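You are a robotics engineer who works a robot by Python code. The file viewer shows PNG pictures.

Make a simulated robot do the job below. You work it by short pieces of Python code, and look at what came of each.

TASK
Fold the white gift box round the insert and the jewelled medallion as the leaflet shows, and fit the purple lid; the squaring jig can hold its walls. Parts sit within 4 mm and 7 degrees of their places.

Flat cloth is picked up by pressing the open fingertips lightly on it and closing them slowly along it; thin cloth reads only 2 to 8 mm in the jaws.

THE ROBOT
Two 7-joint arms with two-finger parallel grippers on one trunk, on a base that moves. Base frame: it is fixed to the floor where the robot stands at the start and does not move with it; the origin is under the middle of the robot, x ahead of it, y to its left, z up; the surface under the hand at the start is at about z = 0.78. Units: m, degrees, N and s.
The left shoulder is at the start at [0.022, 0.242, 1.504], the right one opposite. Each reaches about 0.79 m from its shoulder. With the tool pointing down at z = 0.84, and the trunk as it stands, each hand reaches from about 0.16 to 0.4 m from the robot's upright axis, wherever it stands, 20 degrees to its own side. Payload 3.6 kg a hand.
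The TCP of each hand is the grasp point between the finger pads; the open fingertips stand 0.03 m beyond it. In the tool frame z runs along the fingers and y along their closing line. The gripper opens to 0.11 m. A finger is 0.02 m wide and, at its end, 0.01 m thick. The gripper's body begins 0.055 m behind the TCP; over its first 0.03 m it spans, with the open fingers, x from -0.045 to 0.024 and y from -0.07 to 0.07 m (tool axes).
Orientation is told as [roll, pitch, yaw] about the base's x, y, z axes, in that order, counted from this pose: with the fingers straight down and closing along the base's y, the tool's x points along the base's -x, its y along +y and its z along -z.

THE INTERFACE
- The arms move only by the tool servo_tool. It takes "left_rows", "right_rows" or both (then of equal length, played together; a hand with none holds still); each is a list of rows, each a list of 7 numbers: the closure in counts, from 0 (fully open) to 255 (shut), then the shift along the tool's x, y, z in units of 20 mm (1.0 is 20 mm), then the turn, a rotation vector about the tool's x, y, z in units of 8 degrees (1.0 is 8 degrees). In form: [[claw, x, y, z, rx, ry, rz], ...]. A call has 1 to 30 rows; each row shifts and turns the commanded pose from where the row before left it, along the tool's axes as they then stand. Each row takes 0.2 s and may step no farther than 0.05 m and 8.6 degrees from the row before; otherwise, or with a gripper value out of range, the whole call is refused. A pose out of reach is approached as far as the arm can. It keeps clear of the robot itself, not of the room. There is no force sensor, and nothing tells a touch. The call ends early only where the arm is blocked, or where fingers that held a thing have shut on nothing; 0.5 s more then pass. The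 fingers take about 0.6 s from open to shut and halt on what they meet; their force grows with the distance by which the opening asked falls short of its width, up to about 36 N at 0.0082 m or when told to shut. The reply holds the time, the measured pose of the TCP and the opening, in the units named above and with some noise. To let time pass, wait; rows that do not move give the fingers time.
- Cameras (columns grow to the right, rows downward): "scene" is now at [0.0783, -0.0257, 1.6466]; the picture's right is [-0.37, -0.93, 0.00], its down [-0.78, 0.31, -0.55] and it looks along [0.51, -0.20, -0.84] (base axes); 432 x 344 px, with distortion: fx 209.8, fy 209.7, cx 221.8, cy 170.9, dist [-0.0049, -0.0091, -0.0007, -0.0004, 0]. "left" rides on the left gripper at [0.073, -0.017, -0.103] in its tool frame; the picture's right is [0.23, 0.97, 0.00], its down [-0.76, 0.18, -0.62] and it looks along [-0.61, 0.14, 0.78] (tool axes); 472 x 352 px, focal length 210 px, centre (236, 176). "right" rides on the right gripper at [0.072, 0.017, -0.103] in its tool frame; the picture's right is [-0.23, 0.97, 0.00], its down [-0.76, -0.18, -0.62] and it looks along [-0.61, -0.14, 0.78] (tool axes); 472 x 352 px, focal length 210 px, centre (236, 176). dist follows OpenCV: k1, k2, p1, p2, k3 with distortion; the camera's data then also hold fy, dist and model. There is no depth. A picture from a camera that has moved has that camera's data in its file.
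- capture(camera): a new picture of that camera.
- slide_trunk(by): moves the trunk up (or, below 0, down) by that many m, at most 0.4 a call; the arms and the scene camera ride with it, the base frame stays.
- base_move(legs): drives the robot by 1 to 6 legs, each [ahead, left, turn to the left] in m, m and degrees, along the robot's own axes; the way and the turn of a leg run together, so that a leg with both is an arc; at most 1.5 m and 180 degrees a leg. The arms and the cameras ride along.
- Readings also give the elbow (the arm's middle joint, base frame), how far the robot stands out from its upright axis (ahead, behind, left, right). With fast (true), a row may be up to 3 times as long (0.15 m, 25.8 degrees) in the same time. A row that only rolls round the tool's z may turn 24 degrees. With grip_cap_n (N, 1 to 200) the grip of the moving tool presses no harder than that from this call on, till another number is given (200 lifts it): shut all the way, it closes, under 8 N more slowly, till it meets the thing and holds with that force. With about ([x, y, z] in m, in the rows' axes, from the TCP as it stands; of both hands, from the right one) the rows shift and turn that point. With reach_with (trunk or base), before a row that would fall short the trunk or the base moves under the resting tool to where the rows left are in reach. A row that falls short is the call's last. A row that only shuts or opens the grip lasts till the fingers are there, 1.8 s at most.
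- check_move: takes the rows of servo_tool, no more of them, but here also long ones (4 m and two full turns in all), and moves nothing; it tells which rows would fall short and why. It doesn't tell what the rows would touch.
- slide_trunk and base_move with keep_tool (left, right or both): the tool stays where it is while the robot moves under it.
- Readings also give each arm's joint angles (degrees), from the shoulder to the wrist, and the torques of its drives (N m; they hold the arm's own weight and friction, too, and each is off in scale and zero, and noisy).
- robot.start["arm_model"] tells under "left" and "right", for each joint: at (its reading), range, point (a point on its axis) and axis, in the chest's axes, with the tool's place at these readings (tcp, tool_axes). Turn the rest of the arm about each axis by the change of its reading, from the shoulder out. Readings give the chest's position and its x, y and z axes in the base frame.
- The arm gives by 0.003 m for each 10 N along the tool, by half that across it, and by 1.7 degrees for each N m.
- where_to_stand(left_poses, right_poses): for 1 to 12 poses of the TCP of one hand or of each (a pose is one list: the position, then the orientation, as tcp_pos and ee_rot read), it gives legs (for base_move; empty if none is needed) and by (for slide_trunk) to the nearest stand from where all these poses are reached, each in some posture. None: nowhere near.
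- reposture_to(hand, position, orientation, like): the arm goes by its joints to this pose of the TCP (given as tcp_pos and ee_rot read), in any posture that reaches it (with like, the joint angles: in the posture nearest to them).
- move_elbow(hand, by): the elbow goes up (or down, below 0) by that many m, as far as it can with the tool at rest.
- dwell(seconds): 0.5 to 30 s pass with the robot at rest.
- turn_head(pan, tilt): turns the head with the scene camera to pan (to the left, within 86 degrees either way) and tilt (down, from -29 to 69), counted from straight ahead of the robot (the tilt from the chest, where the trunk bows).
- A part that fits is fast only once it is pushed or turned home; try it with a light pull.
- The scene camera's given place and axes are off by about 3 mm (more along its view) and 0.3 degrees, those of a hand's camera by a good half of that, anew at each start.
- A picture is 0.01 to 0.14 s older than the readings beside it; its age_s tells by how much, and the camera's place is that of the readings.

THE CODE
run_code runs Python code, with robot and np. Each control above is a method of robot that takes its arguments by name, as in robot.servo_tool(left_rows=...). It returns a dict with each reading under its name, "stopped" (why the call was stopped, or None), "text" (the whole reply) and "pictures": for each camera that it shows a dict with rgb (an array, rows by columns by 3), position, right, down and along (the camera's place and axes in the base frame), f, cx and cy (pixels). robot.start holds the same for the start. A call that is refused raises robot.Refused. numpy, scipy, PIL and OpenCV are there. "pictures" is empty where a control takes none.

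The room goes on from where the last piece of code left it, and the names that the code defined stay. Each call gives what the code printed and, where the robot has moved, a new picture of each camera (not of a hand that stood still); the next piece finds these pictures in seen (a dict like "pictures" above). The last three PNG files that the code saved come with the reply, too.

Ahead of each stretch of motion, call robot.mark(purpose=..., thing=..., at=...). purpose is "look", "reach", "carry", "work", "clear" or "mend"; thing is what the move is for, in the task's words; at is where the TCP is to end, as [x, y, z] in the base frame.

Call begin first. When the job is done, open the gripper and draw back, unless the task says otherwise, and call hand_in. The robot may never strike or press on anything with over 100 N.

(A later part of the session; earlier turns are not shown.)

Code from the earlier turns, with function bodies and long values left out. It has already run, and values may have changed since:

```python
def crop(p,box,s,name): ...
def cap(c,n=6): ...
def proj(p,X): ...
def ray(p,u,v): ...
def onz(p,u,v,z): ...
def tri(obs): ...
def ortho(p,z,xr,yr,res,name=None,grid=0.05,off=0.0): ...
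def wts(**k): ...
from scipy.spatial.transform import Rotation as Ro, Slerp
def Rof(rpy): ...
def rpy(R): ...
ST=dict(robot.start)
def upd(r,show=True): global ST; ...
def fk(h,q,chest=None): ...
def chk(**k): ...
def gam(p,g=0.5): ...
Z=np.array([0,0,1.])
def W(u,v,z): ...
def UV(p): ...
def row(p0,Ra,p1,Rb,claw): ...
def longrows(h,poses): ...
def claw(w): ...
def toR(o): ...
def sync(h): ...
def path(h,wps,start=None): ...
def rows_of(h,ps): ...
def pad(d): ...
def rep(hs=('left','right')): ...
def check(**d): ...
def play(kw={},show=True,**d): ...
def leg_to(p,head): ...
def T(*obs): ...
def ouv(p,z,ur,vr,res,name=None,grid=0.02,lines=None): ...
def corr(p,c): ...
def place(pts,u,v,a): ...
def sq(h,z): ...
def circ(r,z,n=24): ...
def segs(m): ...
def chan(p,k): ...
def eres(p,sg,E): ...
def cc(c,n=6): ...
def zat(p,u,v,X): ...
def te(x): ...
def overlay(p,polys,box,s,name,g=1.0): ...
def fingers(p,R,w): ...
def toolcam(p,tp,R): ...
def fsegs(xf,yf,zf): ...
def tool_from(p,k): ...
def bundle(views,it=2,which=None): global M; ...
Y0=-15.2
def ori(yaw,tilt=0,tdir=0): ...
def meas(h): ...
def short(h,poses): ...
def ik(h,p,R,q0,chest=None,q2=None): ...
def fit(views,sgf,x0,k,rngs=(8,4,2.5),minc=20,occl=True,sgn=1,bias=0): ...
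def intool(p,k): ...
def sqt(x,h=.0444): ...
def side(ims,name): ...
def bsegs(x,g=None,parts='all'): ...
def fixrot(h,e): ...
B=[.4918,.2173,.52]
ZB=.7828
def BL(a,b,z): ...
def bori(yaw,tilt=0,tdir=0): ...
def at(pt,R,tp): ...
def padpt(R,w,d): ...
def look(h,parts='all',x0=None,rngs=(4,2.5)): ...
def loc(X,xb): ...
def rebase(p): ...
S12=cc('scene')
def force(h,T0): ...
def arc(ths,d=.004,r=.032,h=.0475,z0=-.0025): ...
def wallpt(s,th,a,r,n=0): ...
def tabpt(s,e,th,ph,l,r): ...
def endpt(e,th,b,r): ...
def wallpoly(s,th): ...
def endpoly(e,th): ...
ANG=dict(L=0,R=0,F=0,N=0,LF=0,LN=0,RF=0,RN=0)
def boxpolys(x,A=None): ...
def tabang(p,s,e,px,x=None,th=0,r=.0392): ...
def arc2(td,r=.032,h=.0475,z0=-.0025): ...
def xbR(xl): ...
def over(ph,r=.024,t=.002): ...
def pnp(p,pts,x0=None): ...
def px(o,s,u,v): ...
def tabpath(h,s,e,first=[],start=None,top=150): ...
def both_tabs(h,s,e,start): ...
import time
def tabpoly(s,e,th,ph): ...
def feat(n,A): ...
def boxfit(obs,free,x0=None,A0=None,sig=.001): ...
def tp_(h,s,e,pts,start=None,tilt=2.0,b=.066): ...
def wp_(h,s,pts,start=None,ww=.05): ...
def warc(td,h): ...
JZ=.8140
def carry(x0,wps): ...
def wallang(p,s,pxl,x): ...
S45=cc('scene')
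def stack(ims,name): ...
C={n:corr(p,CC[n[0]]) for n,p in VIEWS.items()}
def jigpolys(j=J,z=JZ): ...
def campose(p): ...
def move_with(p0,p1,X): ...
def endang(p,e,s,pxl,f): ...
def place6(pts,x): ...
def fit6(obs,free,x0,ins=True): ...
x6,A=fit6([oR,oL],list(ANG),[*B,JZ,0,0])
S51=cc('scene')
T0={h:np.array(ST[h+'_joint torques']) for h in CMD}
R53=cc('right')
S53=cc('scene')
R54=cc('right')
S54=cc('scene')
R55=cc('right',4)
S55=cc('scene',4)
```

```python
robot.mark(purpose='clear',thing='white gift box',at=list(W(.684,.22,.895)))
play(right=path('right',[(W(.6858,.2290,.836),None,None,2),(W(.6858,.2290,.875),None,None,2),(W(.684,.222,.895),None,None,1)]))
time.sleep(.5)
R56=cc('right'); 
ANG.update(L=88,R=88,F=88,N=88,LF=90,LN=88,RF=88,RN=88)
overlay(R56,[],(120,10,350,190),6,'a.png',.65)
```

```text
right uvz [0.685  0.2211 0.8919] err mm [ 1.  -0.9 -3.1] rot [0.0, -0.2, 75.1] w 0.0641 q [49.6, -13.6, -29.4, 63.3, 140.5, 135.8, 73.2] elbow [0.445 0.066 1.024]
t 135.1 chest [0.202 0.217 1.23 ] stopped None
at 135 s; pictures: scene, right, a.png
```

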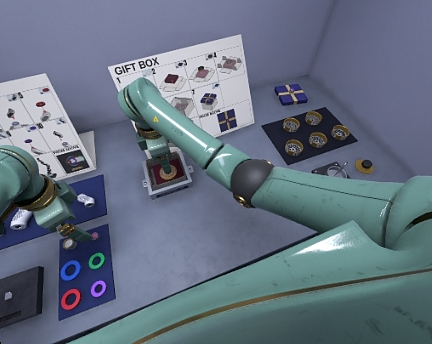

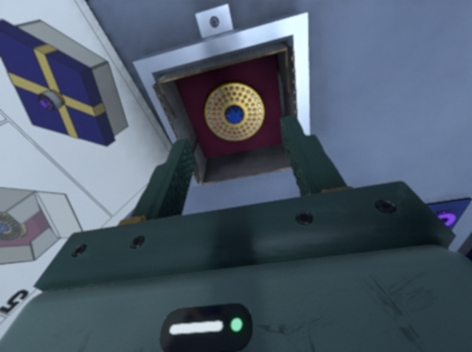

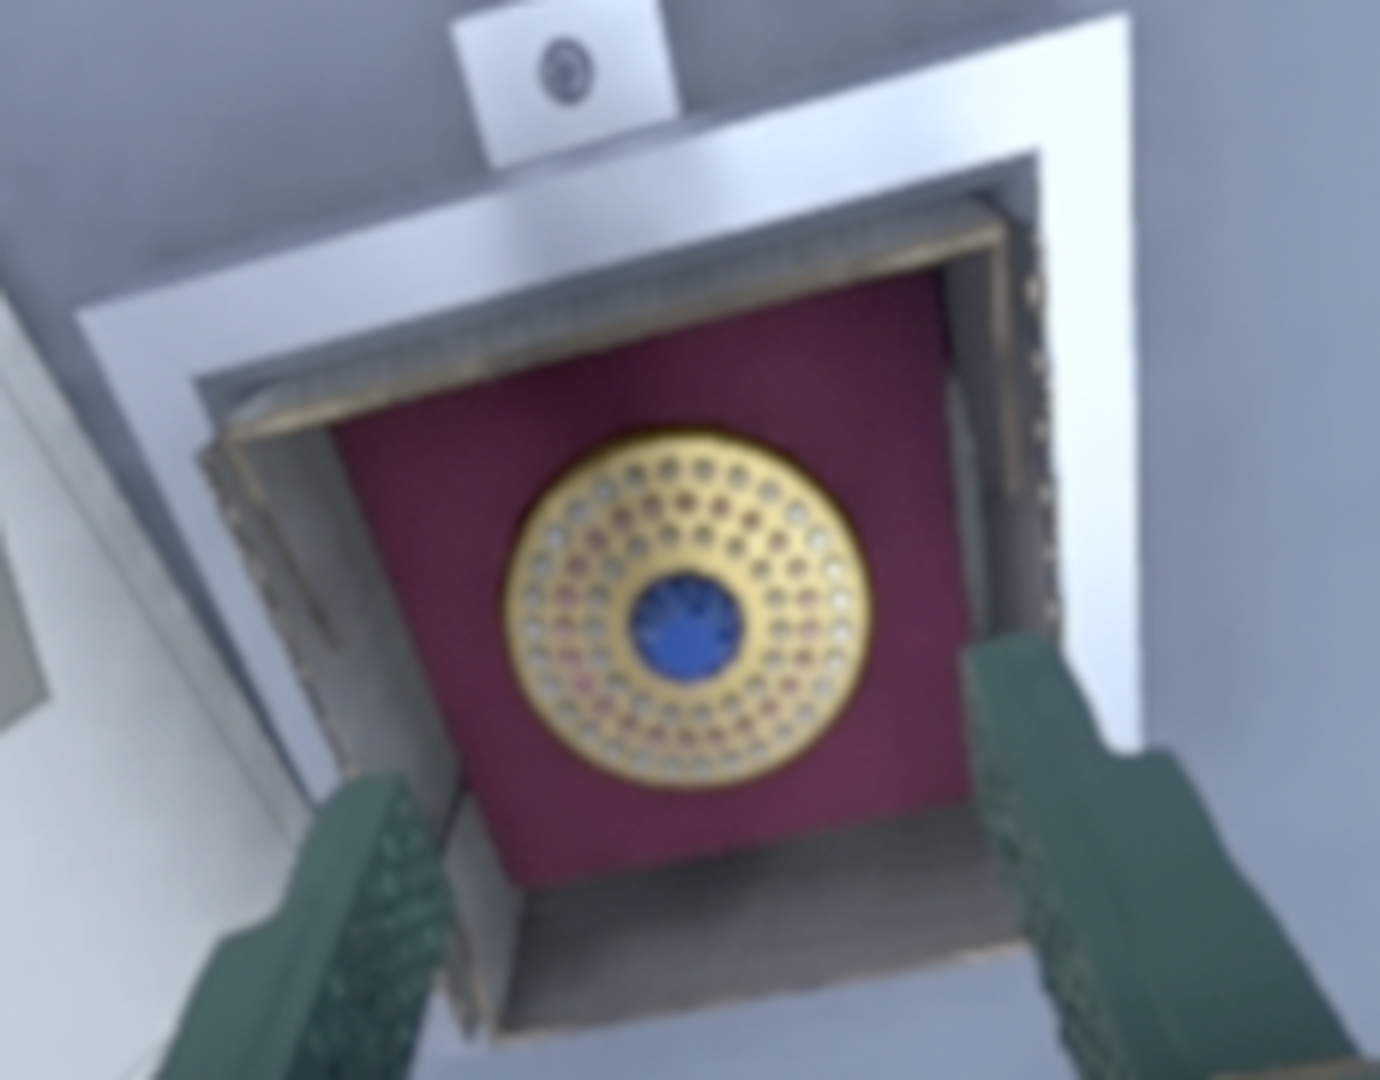

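```python
o=(120,10); q=lambda u,v: px(o,6,u,v)
j=pnp(R56,[([.0662,-.0662,0],q(74,313)),([-.0662,-.0662,0],q(1130,12)),([.055,-.055,0],q(192,379)),([-.055,-.055,0],q(1038,149))],[*B,JZ])
xm=fit([R56],lambda x:place(circ(.0274,x[2]),x[0],x[1],0),[.6875,.2275,ZB+.0245],'b',rngs=(3,2),bias=.4); print('medallion',loc(W(*xm),j))
zb=xm[2]-.0244
for n,uv in dict(RF=(228,437),RN=(1003,232),LF=(497,1040),L=(1025,946),FR=(203,455),FL=(470,1040),NR=(1033,225),N=(1050,610)).items(): print(n,loc(onz(R56,*q(*uv),zb+.049),j))
for n,uv in dict(iLF=(515,892),iN1=(945,270),iN2=(965,640),iL=(968,800),iF=(330,425)).items(): print(n,loc(onz(R56,*q(*uv),zb+.0175),j))
# lid
C['S45']=S45; C['S51']=S51; C['S12']=S12
print(UV(tri([(C['R2'],*px((10,185),12,185,295)),(C['R3'],17/3,593/3),(C['S2'],*px((250,80),16,632,508)),(C['S3'],889/3,345/3)])[0]))
side([ouv(C[n],.801,(0.82,1.02),(-0.46,-0.26),0.0004) for n in ('S45','R3','R2')],'a.png')
ouv(S45,.7815,(0.25,1.15),(-0.7,0.3),0.0009,'b.png',.1)
```

```text
pnp [0.6869 0.2296 0.4866 0.8154] 0.55
fit [0.6872 0.2253 0.8082] n 48 rms 0.1
medallion [ 0.0002 -0.0043 -0.0072]
RF [ 0.0468 -0.0507  0.0174]
RN [-0.0474 -0.0507  0.0174]
LF [0.0466 0.0498 0.0174]
L [-0.0429  0.0502  0.0174]
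FR [ 0.0508 -0.0494  0.0174]
FL [0.0511 0.0487 0.0174]
NR [-0.0507 -0.0506  0.0174]
N [-0.05   -0.0054  0.0174]
iLF [ 0.0441  0.0409 -0.0141]
iN1 [-0.0449 -0.0424 -0.0141]
iN2 [-0.0423  0.0109 -0.0141]
iL [-0.0399  0.0406 -0.0141]
iF [ 0.0443 -0.0432 -0.0141]
[ 0.8409 -0.405   0.7985]
at 135 s; pictures: a.png, b.png
```

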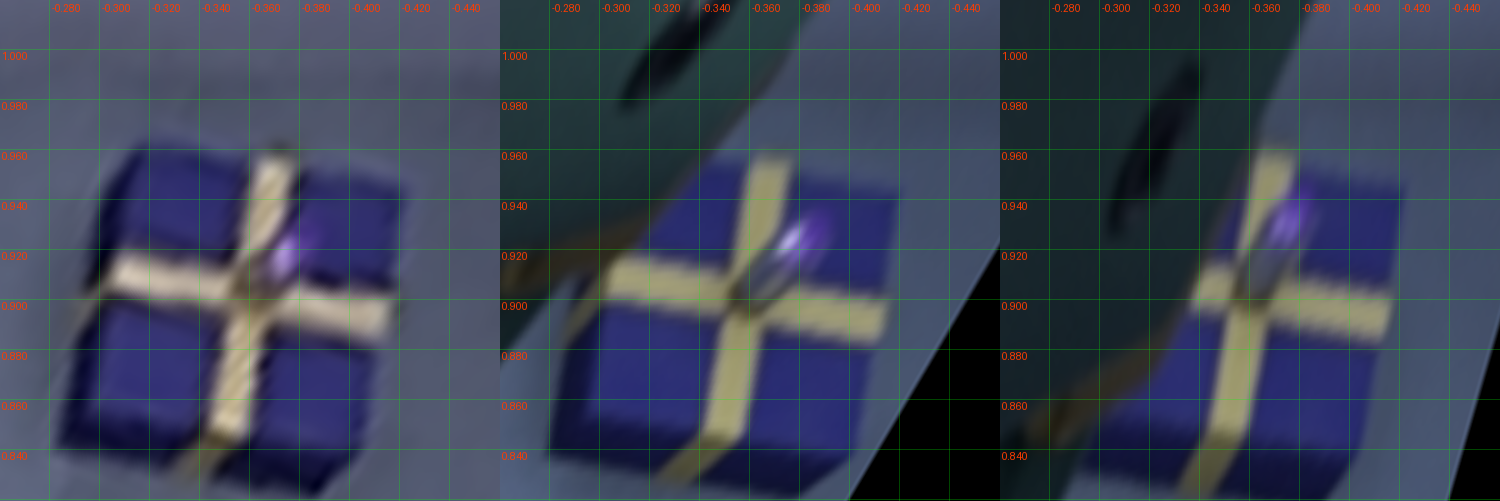

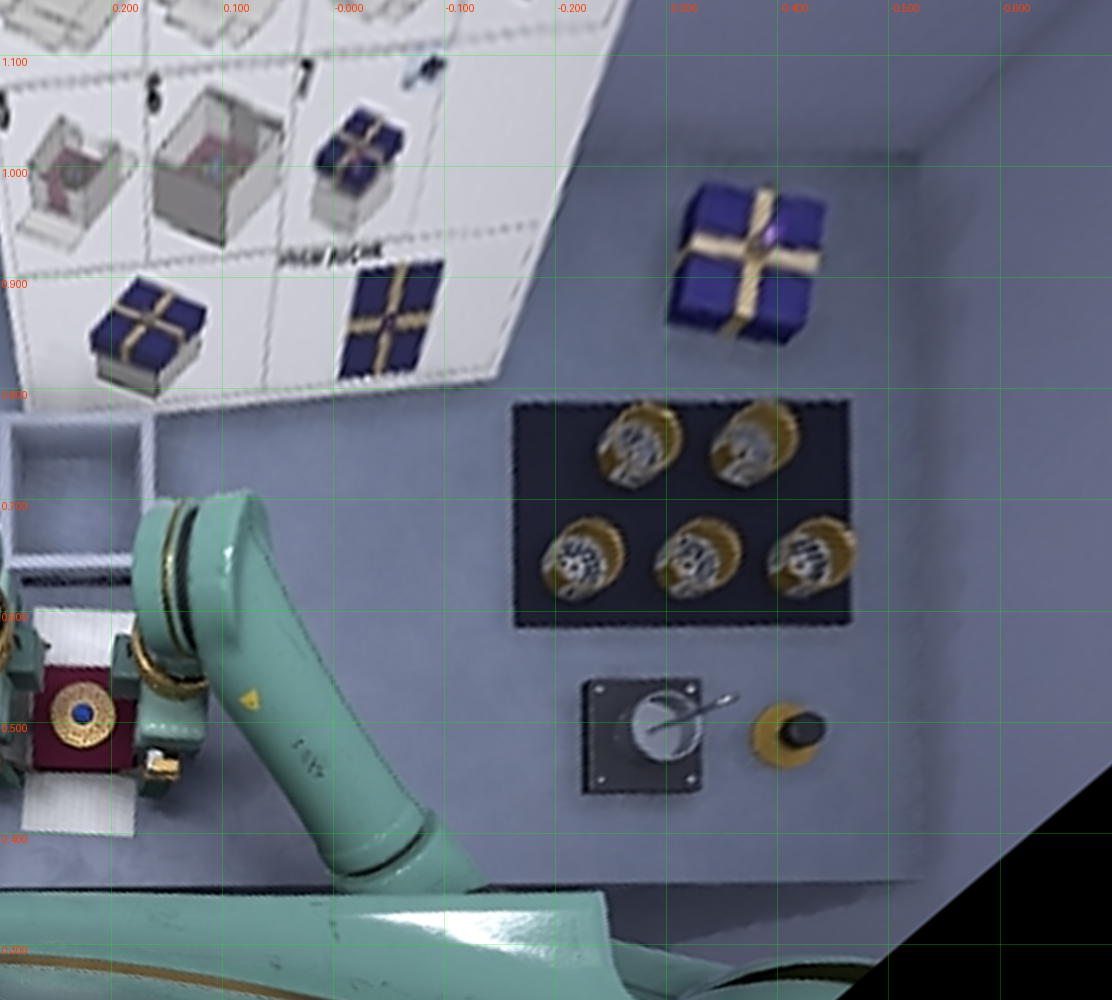

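```python
def jsegs(x): return np.concatenate([place(sq(.0662,x[3]),*x[:3])[[2,3]],place([a[::-1] for a in sq(.055,x[3])],*x[:3])[[3]],place(sq(.0662,x[3]),*x[:3])[[0]]])
def reg(p,j):
    q=dict(p); Rz=Ro.from_euler('z',B[2]-j[2],degrees=True).as_matrix(); l=loc(p['position'],j); q['position']=place(l+[0,0,JZ],*B)
    for k in ['right','down','along']: q[k]=Rz@p[k]
    return q
q5=lambda u,v: px((60,0),3.8,u,v)
j5=pnp(R55,[([.0662,-.0662,0],q5(92,272)),([.055,-.055,0],q5(201,330)),([-.055,-.055,0],q5(991,117))],[*B,JZ])
P5,P6=reg(R55,j5),reg(R56,j); S56=cc('scene',12)
for vs_ in ([P5],[P6],[P5,P6]):
    xm=fit(vs_,lambda x:place(circ(x[3] if len(x)>3 else .0274,x[2]),x[0],x[1],0),[.6865,.2255,ZB+.0245]+[.0274]*(len(vs_)-1),'b',rngs=(3,2),bias=.4); print(loc(W(*xm[:3]),[*B,ZB]))
print('insert corner LF',loc(tri([(P5,*q5(513,725)),(P6,*q(515,892))])[0],[*B,ZB]),loc(onz(P5,*q5(513,725),ZB+.0175),[*B,ZB]),loc(onz(P6,*q(515,892),ZB+.0175),[*B,ZB]))
side([overlay(S56,[],(135,150,200,205),10,None,.7),overlay(S56,jigpolys()+list(place(sq(.0442,ZB+.0175),*B))+list(place(circ(.0274,ZB+.024),*B)),(135,150,200,205),10,None,.7)],'a.png')
```

```text
pnp [0.6857 0.2282 0.6712 0.816 ] 1.49
fit [0.6868 0.2249 0.8069] n 62 rms 0.14
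[ 0.0007 -0.0039  0.0241]
fit [0.6862 0.2245 0.8068] n 48 rms 0.1
[ 0.0002 -0.0043  0.024 ]
fit [0.6862 0.2233 0.8098 0.0268] n 110 rms 0.25
[ 0.0002 -0.0055  0.027 ]
insert corner LF [0.0444 0.0395 0.0184] [0.0456 0.0396 0.0175] [0.044  0.0407 0.0175]
at 135 s; pictures: a.png
```

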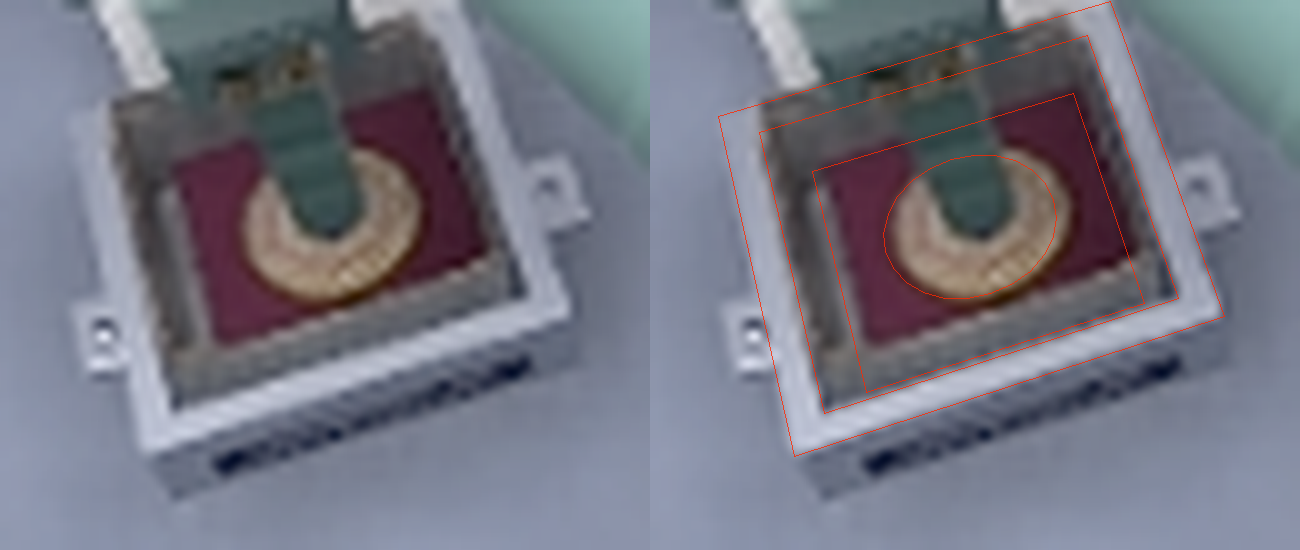

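```python
robot.mark(purpose='mend',thing='insert and jewelled medallion: centre them in the box',at=list(W(.686,.2288,.833)))
play(right=path('right',[(W(.6858,.2259,.86),None,None,2),(W(.6858,.2259,.8330),None,None,3),(None,None,.049,1)]))
T0['right']=np.array(ST['right_joint torques'])
def state(tag=''):
    p=cc('right',5); t,R=meas('right')
    j=fit([p],jsegs,[*B,JZ+.001],'b',rngs=(5,2.5),bias=.3); P=reg(p,j)
    tt=loc(t,j); print('tcp',tt+[0,0,JZ-ZB]); S=cc('scene',8)
    xm=fit([P],lambda x:place(circ(.0274,x[2]),x[0],x[1],0),[B[0]+tt[0],B[1]+tt[1],ZB+.0245],'b',rngs=(3,2),bias=.4); print('medallion',loc(W(*xm),[*B,ZB]))
    ov=jigpolys()+list(place(sq(.0442,ZB+.0175),*B))+list(place(circ(.0274,ZB+.024),*B))
    overlay(P,ov,(80,0,360,220),4.5,'a.png',.6); overlay(S,ov,(135,150,200,205),12,'b.png',.7); return P
P7=state()
if ST['right_width']>.052:
    play(right=path('right',[(W(.6858,.2325,.8330),None,None,4)])); print(force('right',T0)); P8=state()
```

```text
right uvz [0.6864 0.2248 0.832 ] err mm [ 0.6 -1.1 -1. ] rot [0.1, -0.2, 75.1] w 0.0531 q [46.5, -18.2, -21.7, 52.7, 141.2, 118.2, 78.6] elbow [0.432 0.085 1.023]
t 137.1 chest [0.201 0.217 1.23 ] stopped None
fit [0.6877 0.2288 0.5732 0.8145] n 26 rms 0.12
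tcp [-0.0007 -0.0044  0.0506]
fit [0.6853 0.2242 0.808 ] n 46 rms 0.14
medallion [-0.0008 -0.0046  0.0252]
right uvz [0.6862 0.2323 0.8326] err mm [ 0.4 -0.2 -0.4] rot [0.0, -0.2, 75.0] w 0.0531 q [47.0, -19.3, -21.4, 51.2, 141.0, 117.2, 79.5] elbow [0.433 0.092 1.026]
t 138.2 chest [0.202 0.217 1.23 ] stopped None
[ 2.2  0.5 -1.1]
fit [0.6864 0.2289 0.6898 0.8135] n 28 rms 0.63
tcp [-0.0006  0.0026  0.0509]
fit [0.6853 0.2312 0.8084] n 48 rms 0.16
medallion [-0.0007  0.0024  0.0256]
at 138 s; pictures: scene, right, a.png, b.png
```

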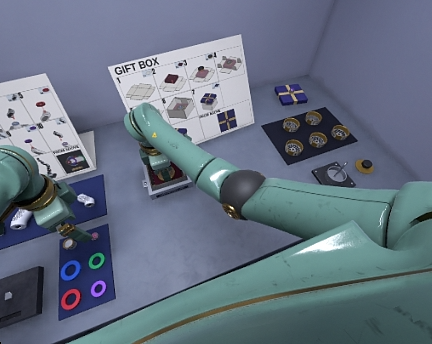

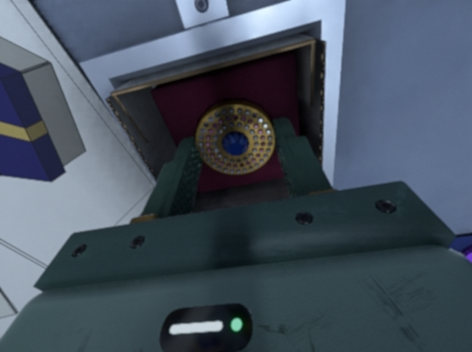

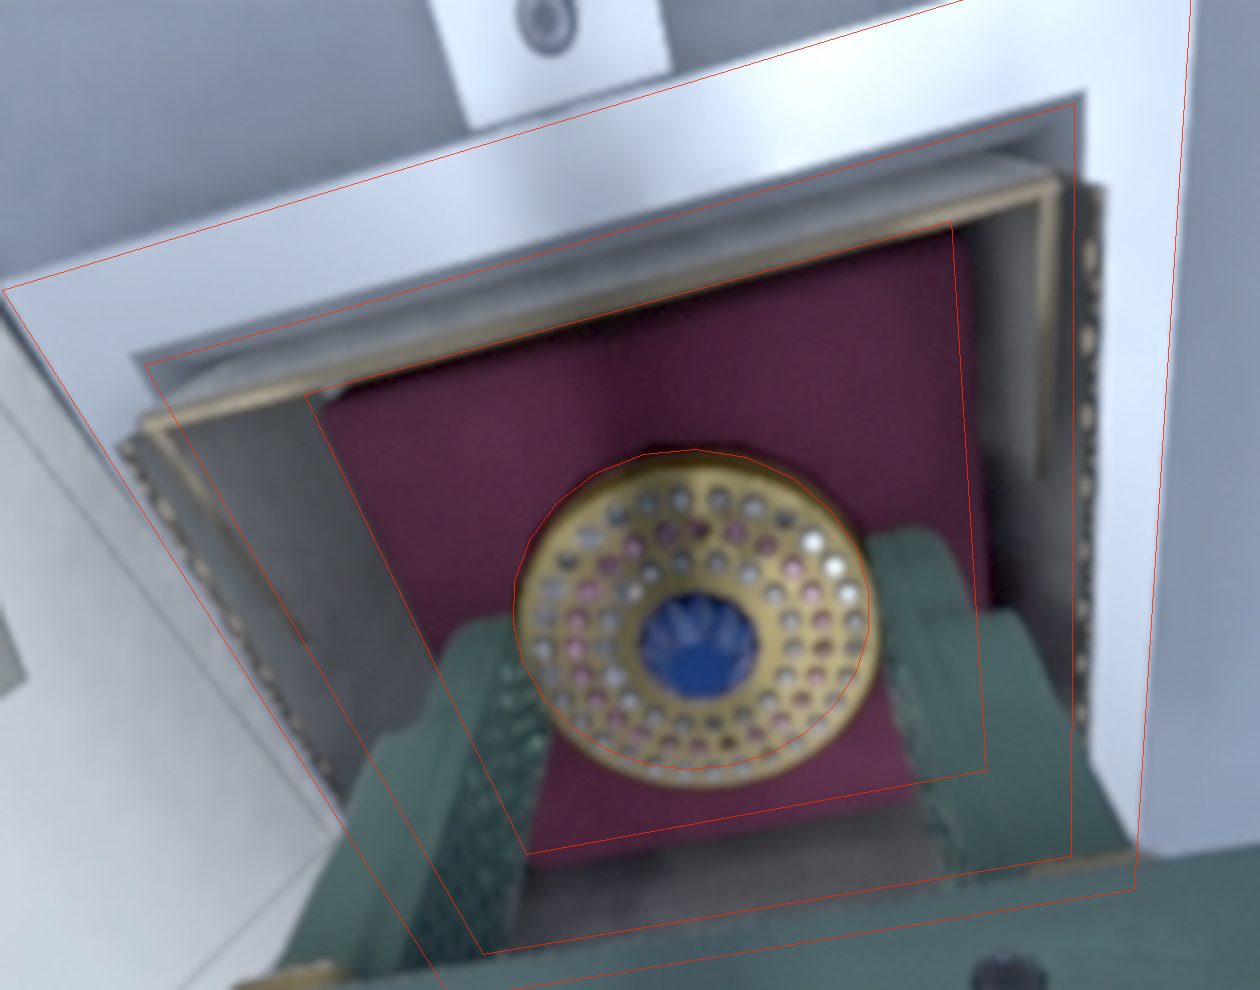

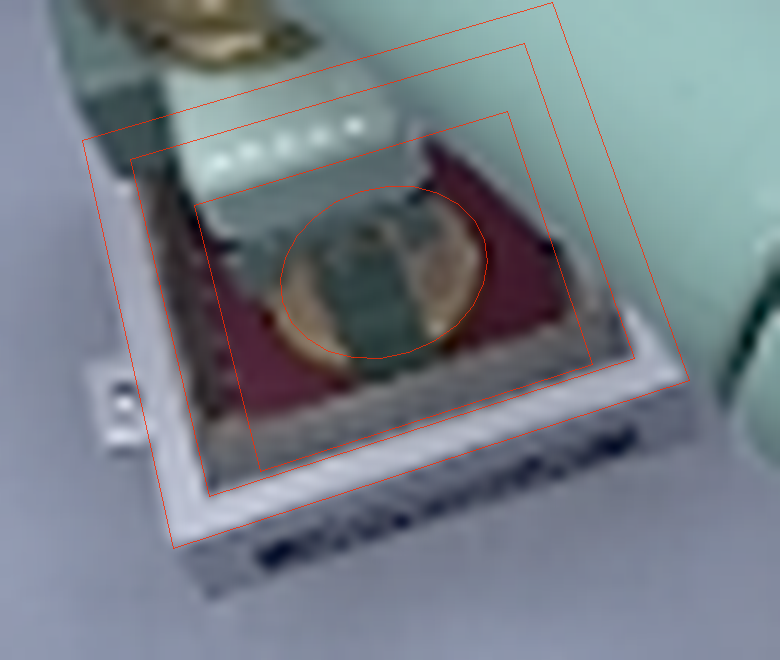

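```python
play(right=path('right',[(W(.6872,.2294,.8328),None,None,3)])); P9=state()
```

```text
right uvz [0.6868 0.2294 0.8324] err mm [-0.4 -0.  -0.4] rot [0.1, -0.3, 75.1] w 0.0531 q [47.0, -19.0, -21.0, 51.2, 141.2, 117.2, 79.1] elbow [0.434 0.09  1.023]
t 139.2 chest [0.201 0.217 1.229] stopped None
fit [0.6859 0.2293 0.5758 0.8154] n 27 rms 0.1
tcp [-0.0001 -0.0001  0.0505]
fit [0.6858 0.2286 0.808 ] n 47 rms 0.14
medallion [-0.0002 -0.0002  0.0252]
at 139 s; pictures: scene, a.png, b.png
```

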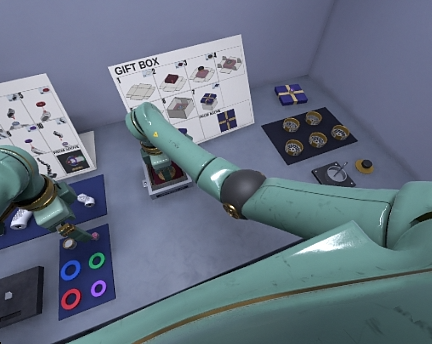

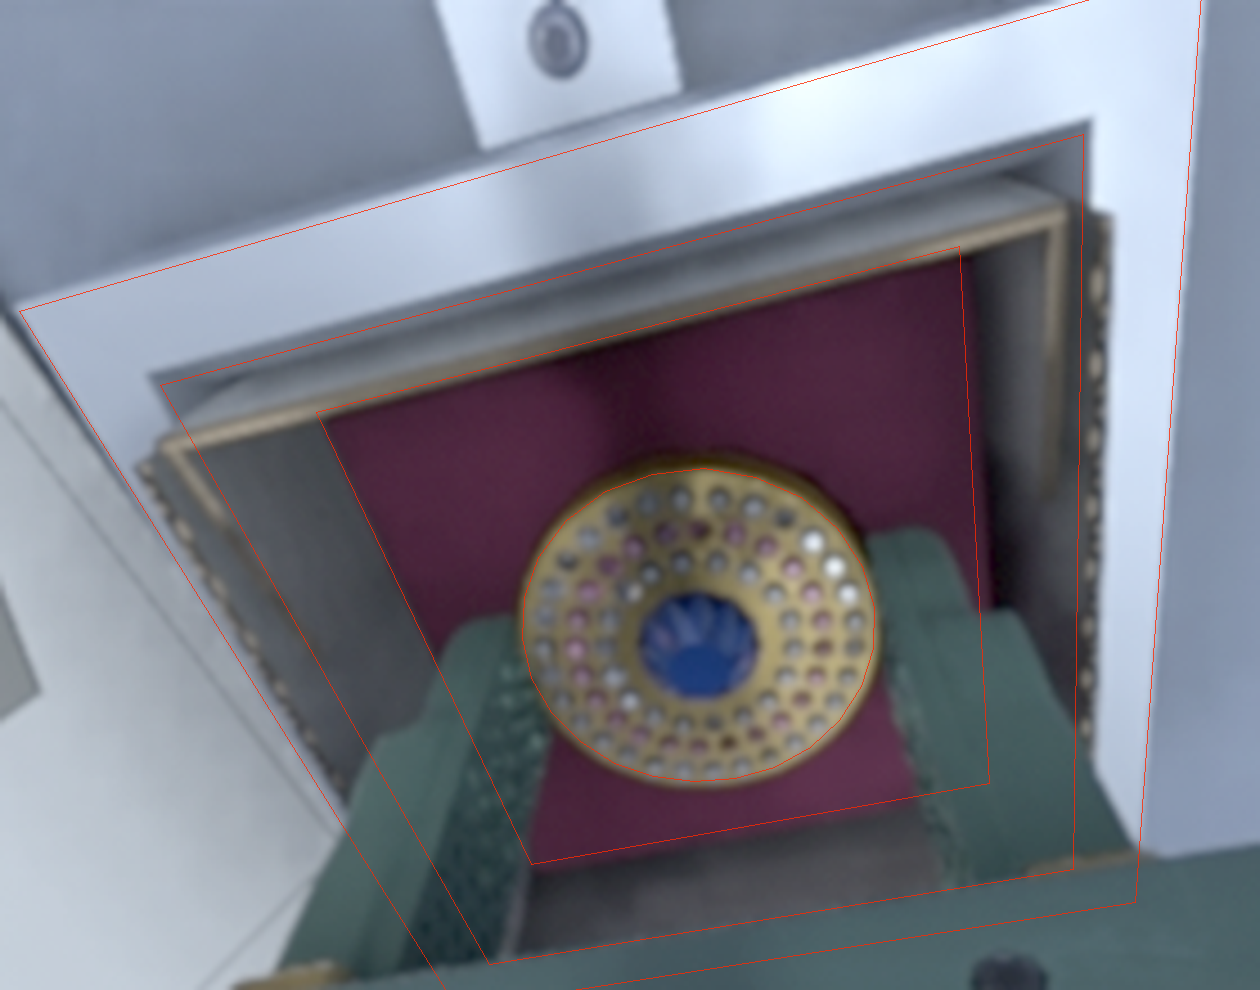

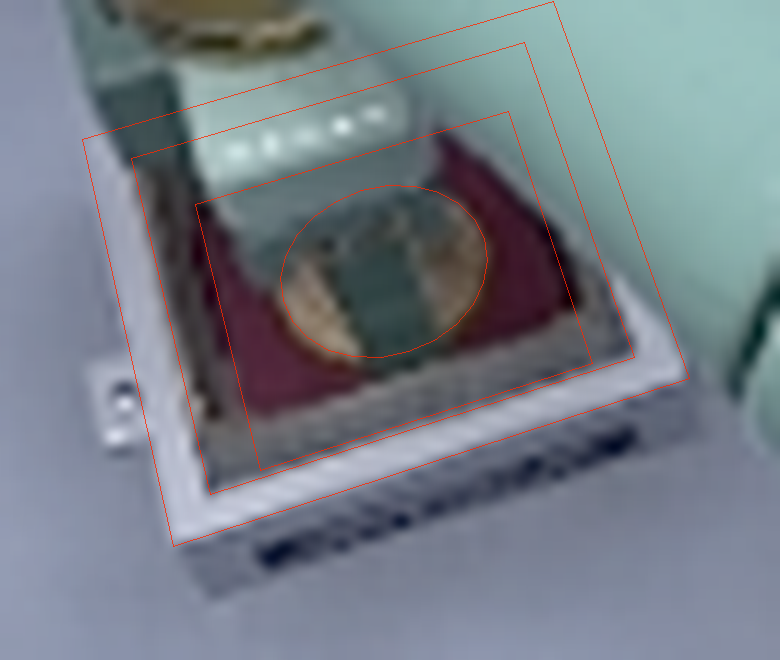

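```python
robot.mark(purpose='clear',thing='jewelled medallion',at=list(W(.684,.215,.90)))
play(right=path('right',[(None,None,.061,1),(W(.6865,.2294,.872),None,None,3),(W(.682,.212,.895),None,None,1)]))
time.sleep(.3); P10=state()
ch=np.array(ST['chest position']); CA=np.array(ST['chest axes']).T; bx,by,bh=ST['robot x, y, heading']; print(UV(np.array([bx,by,0])),bh-Y0)
def moved(u,v,hd):
    Rz=Ro.from_euler('z',hd+Y0-bh,degrees=True).as_matrix(); f=lambda p: W(u,v,0)+Rz@(p-[bx,by,0]); return f,Rz
q0=np.array([45,0,10,50,140,120,50.])
for u,v,hd in [(.17,-.15,30),(.17,-.17,38),(.18,-.17,35),(.17,-.18,45)]:
    f,Rz=moved(u,v,hd); cs=(f(ch),Rz@CA)
    for z in (.835,.88):
        q,e=ik('right',W(.9005,-.358,z),ori(80),q0,cs); print(u,v,hd,z,q.round(0),round(e,1),UV(fk('right',q,cs)[2][3]))
for az in (0,-38):
    a=np.radians(az); dvec=W(np.cos(a),np.sin(a),0); c0=np.array([bx,by,0])
    print(az,short('right',[(W(.55,0,.88),ori(90)),(c0+.30*dvec+.80*Z,ori(90+az,40,az)),(c0+.79*Z,ori(90+az,40,az))]))
```

```text
right uvz [0.6828 0.2109 0.8947] err mm [ 0.8 -1.1 -0.3] rot [0.0, -0.5, 75.0] w 0.0611 q [48.4, -12.1, -29.0, 66.4, 138.9, 138.5, 70.7] elbow [0.444 0.056 1.024]
t 140.9 chest [0.202 0.216 1.23 ] stopped None
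fit [0.6868 0.2289 0.5968 0.8153] n 29 rms 0.14
tcp [-0.0041 -0.0195  0.1115]
fit [0.6822 0.2119 0.8023] n 8 rms 0.92
medallion [-0.0039 -0.0169  0.0195]
[0.1618 0.2145 0.    ] 0.6999999999999993
0.17 -0.15 30 0.835 [ 58.  26.  23.  29. 145. 103.  64.] 0.0 [ 0.6166 -0.3405  1.0786]
0.17 -0.15 30 0.88 [ 56.  26.  21.  41. 140. 118.  57.] 0.0 [ 0.6114 -0.3427  1.0697]
0.17 -0.17 38 0.835 [ 45.  29.  30.  47. 143. 115.  59.] 0.0 [ 0.6117 -0.3413  1.0361]
0.17 -0.17 38 0.88 [ 44.  31.  27.  55. 140. 128.  53.] 0.0 [ 0.6129 -0.3495  1.0385]
0.18 -0.17 35 0.835 [ 46.  26.  28.  48. 142. 116.  59.] 0.0 [ 0.6114 -0.3454  1.0331]
0.18 -0.17 35 0.88 [ 46.  28.  24.  56. 138. 129.  54.] 0.0 [ 0.6131 -0.3539  1.0359]
0.17 -0.18 45 0.835 [ 35.  33.  39.  55. 143. 120.  56.] 0.0 [ 0.6117 -0.3391  1.0172]
0.17 -0.18 45 0.88 [ 34.  36.  35.  62. 140. 133.  51.] 0.0 [ 0.6149 -0.3513  1.0229]
0 right : row 3 (row 3: the arm would meet the robot's body; short by 0.105 m and 0.0 degrees; no clear posture reaches the last pose from here; it does with the base 0.0 m ahead and 0.2 to the left)
-38 right : row 3 (row 3: the arm would meet the robot's body; short by 0.104 m and 0.0 degrees; no clear posture reaches the last pose from here; it does with the base 0.141 m ahead and 0.141 to the left)
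at 141 s; pictures: scene, right, a.png, b.png
```

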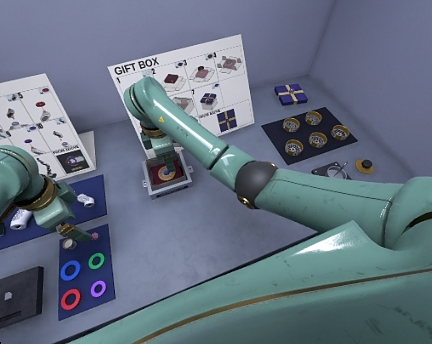

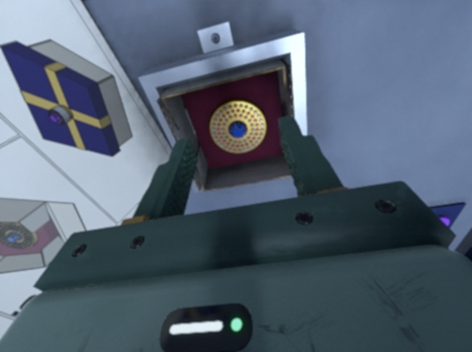

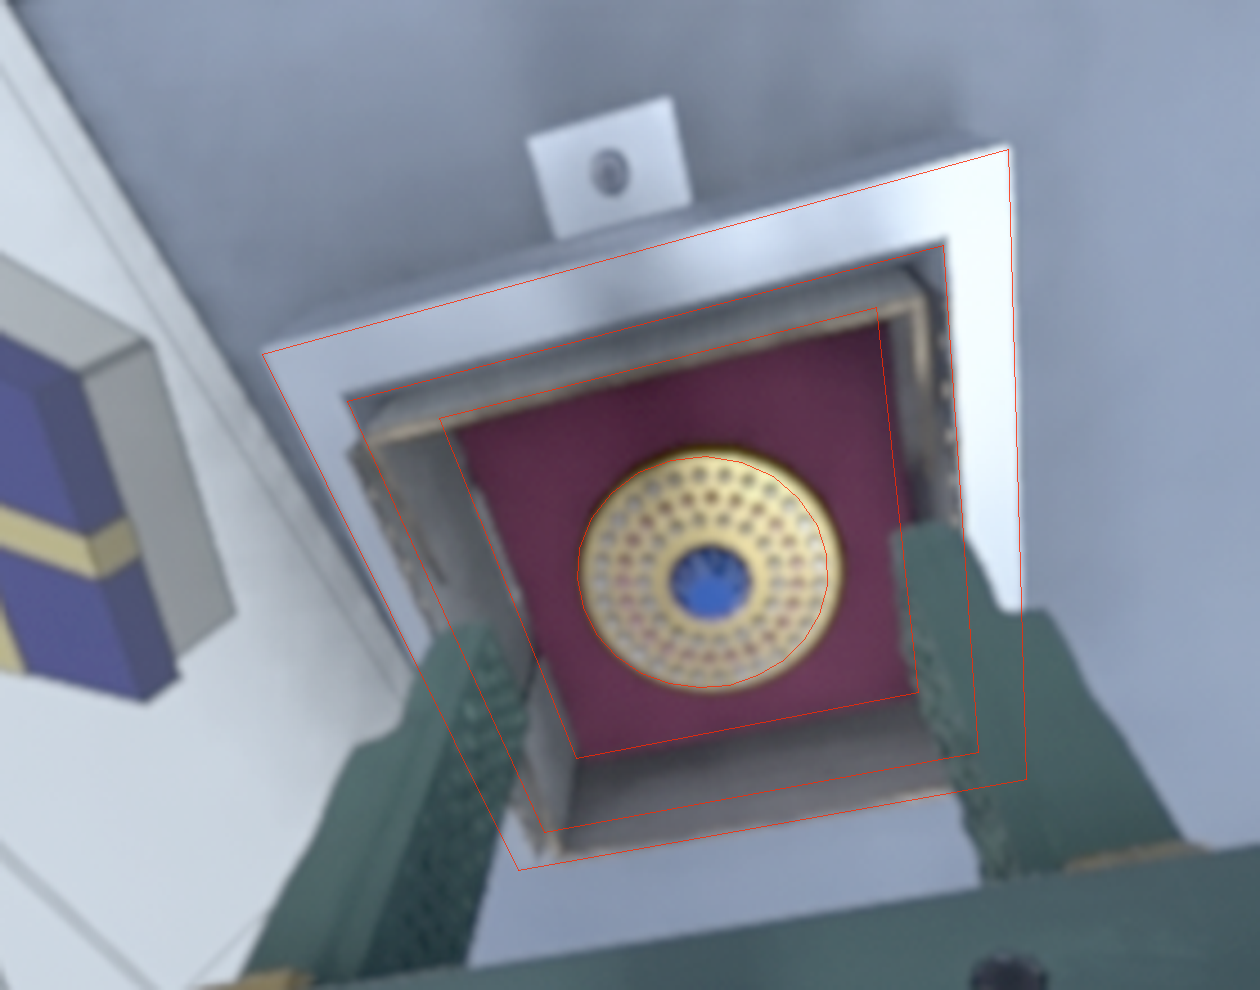

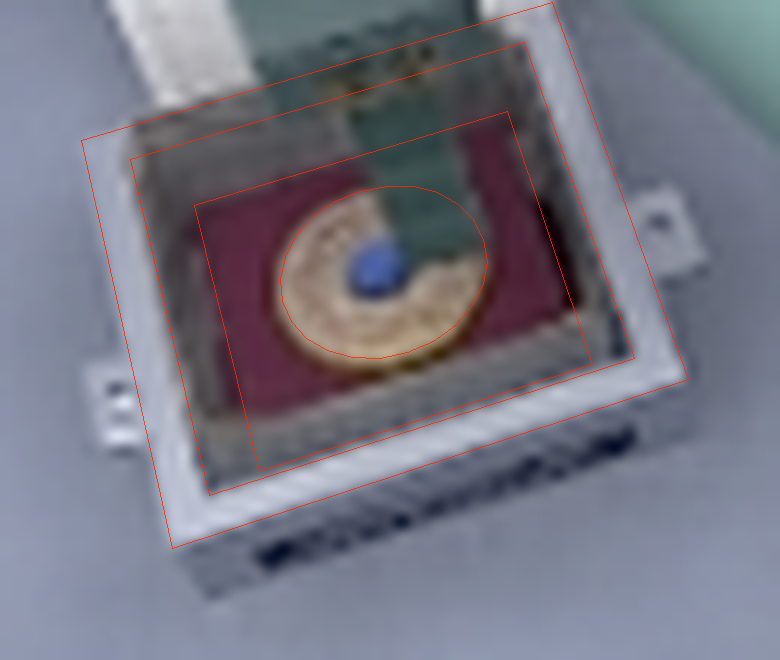

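```python
print(ST['text'])
s=cap('scene'); r_=cap('right')
crop(s,(0,0,432,344),2.5,'a.png'); crop(r_,(0,0,472,352),2.2,'b.png')
```

```text
time: 140.9
left_tcp_pos: [0.6794, 0.2917, 0.9009]
left_ee_rot: [0.0, 0.1, -85.2]
left_width: 0.11
left_joint angles: [38.9, 40.9, -41.5, 111.8, 102.6, -134.0, 26.4]
left_joint torques: [11.92, 3.45, 5.46, 3.71, 0.01, -0.13, 0.1]
left_elbow: [0.5265, 0.5298, 1.0293]
right_tcp_pos: [0.7142, 0.0245, 0.8947]
right_ee_rot: [0.0, -0.5, 75.0]
right_width: 0.0611
right_joint angles: [48.4, -12.1, -29.0, 66.4, 138.9, 138.5, 70.7]
right_joint torques: [13.78, -3.3, 0.54, 5.55, 0.12, -0.16, 0.12]
right_elbow: [0.4429, -0.0622, 1.0235]
right joints allow a turn about the tool's z of: [60.0, -260.0]
trunk travel left (down, up): [-0.343, 0.42]
robot x, y, heading: [0.2124, 0.1646, -14.5]
stands out: [0.577, 0.318, 0.509, 0.305]
chest position: [0.2512, 0.1557, 1.2296]
chest axes: [[0.9616, -0.2504, -0.112], [0.252, 0.9677, -0.0001], [0.1084, -0.0281, 0.9937]]
head pan, tilt: [-21.5, 56.8]
at 141 s; pictures: a.png, b.png
```

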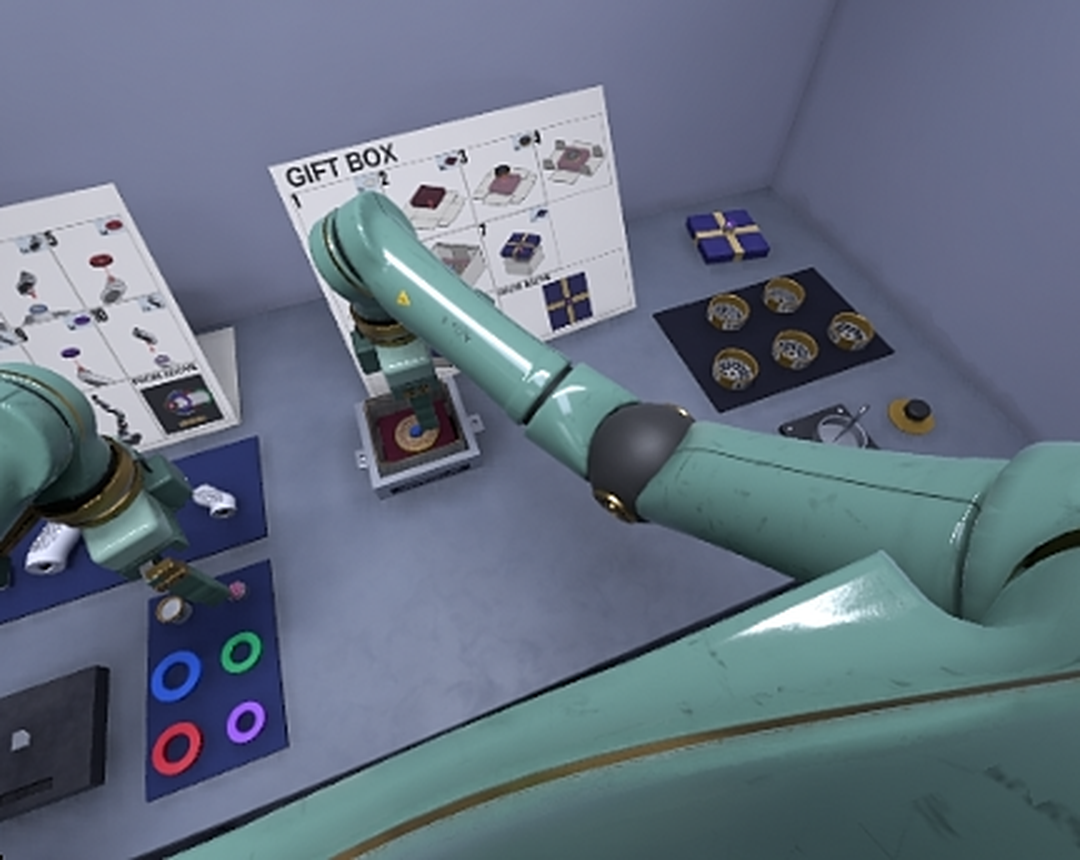

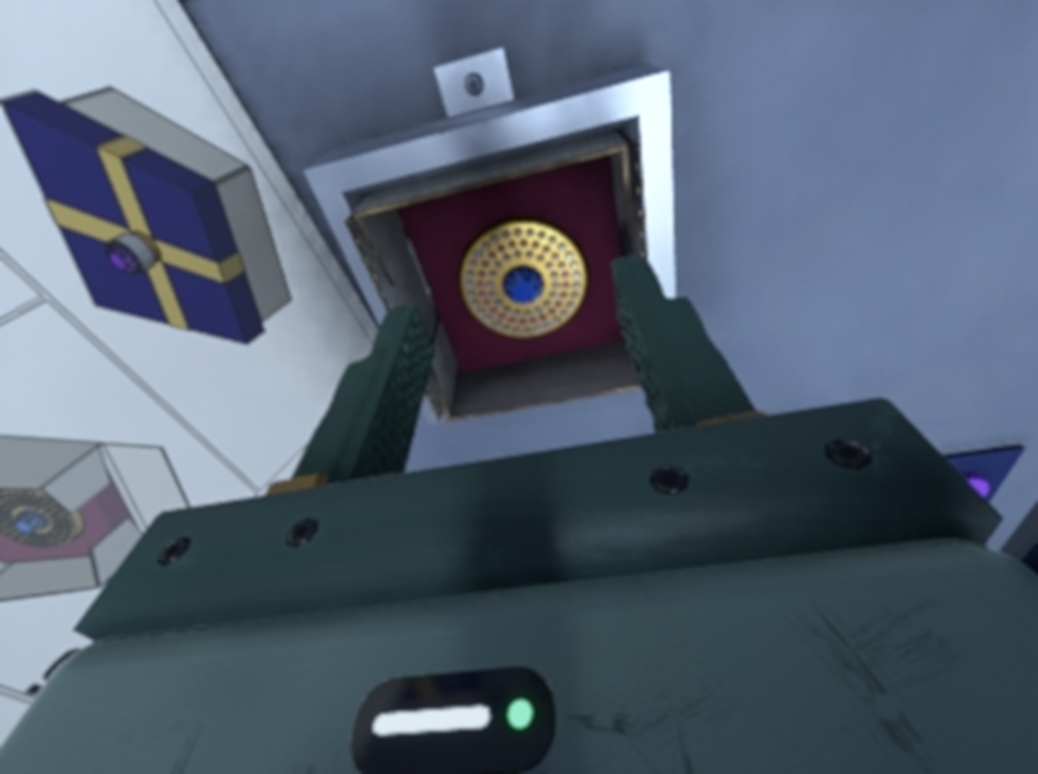

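```python
pR=cc('right',10); pL=cc('left',10); pS=cc('scene',10)
REF_R,REF_L,REF_S=pR,pL,pS
xj=fit([pR],jsegs,[*B,JZ],'b',rngs=(4,2.5))
rim=[list(s) for s in place(sq(.0505,.8318),*B)]
jg=[list(s) for s in place(sq(.0662,JZ),*B)]
overlay(pR,rim+jg,(120,10,330,210),5,'a.png',.7)
overlay(pL,rim+jg,(0,0,472,352),2.2,'b.png',.7)
def pose(p,R): return [*map(float,p),*map(float,eul(R))] if 'eul' in globals() else None
lidp=[*map(float,W(.9005,-.358,.832)),0,0,80+Y0]; lidh=[*map(float,W(.9005,-.358,.90)),0,0,80+Y0]
jp=[*map(float,W(B[0],B[1],.862)),0,0,90+Y0]; jh=[*map(float,W(B[0],B[1],.92)),0,0,90+Y0]
print(robot.where_to_stand(right_poses=[lidp,lidh])['text'])
print(robot.where_to_stand(right_poses=[lidp,lidh,jp,jh])['text'])
c=proj(pS,W(.9005,-.358,.8)); print(c)
crop(pS,(int(c[0])-30,int(c[1])-22,int(c[0])+30,int(c[1])+22),14,'c.png')
```

```text
fit [0.6867 0.2286 0.6037 0.816 ] n 29 rms 0.13
legs: [[0.075, -0.3, 0.0], [0.0, 0.0, 30.0]]
by: -0.1
legs: [[0.075, -0.225, 0.0], [0.0, 0.0, 30.0]]
by: -0.1
[290.8571  93.1934]
at 141 s; pictures: scene, a.png, b.png, c.png
```

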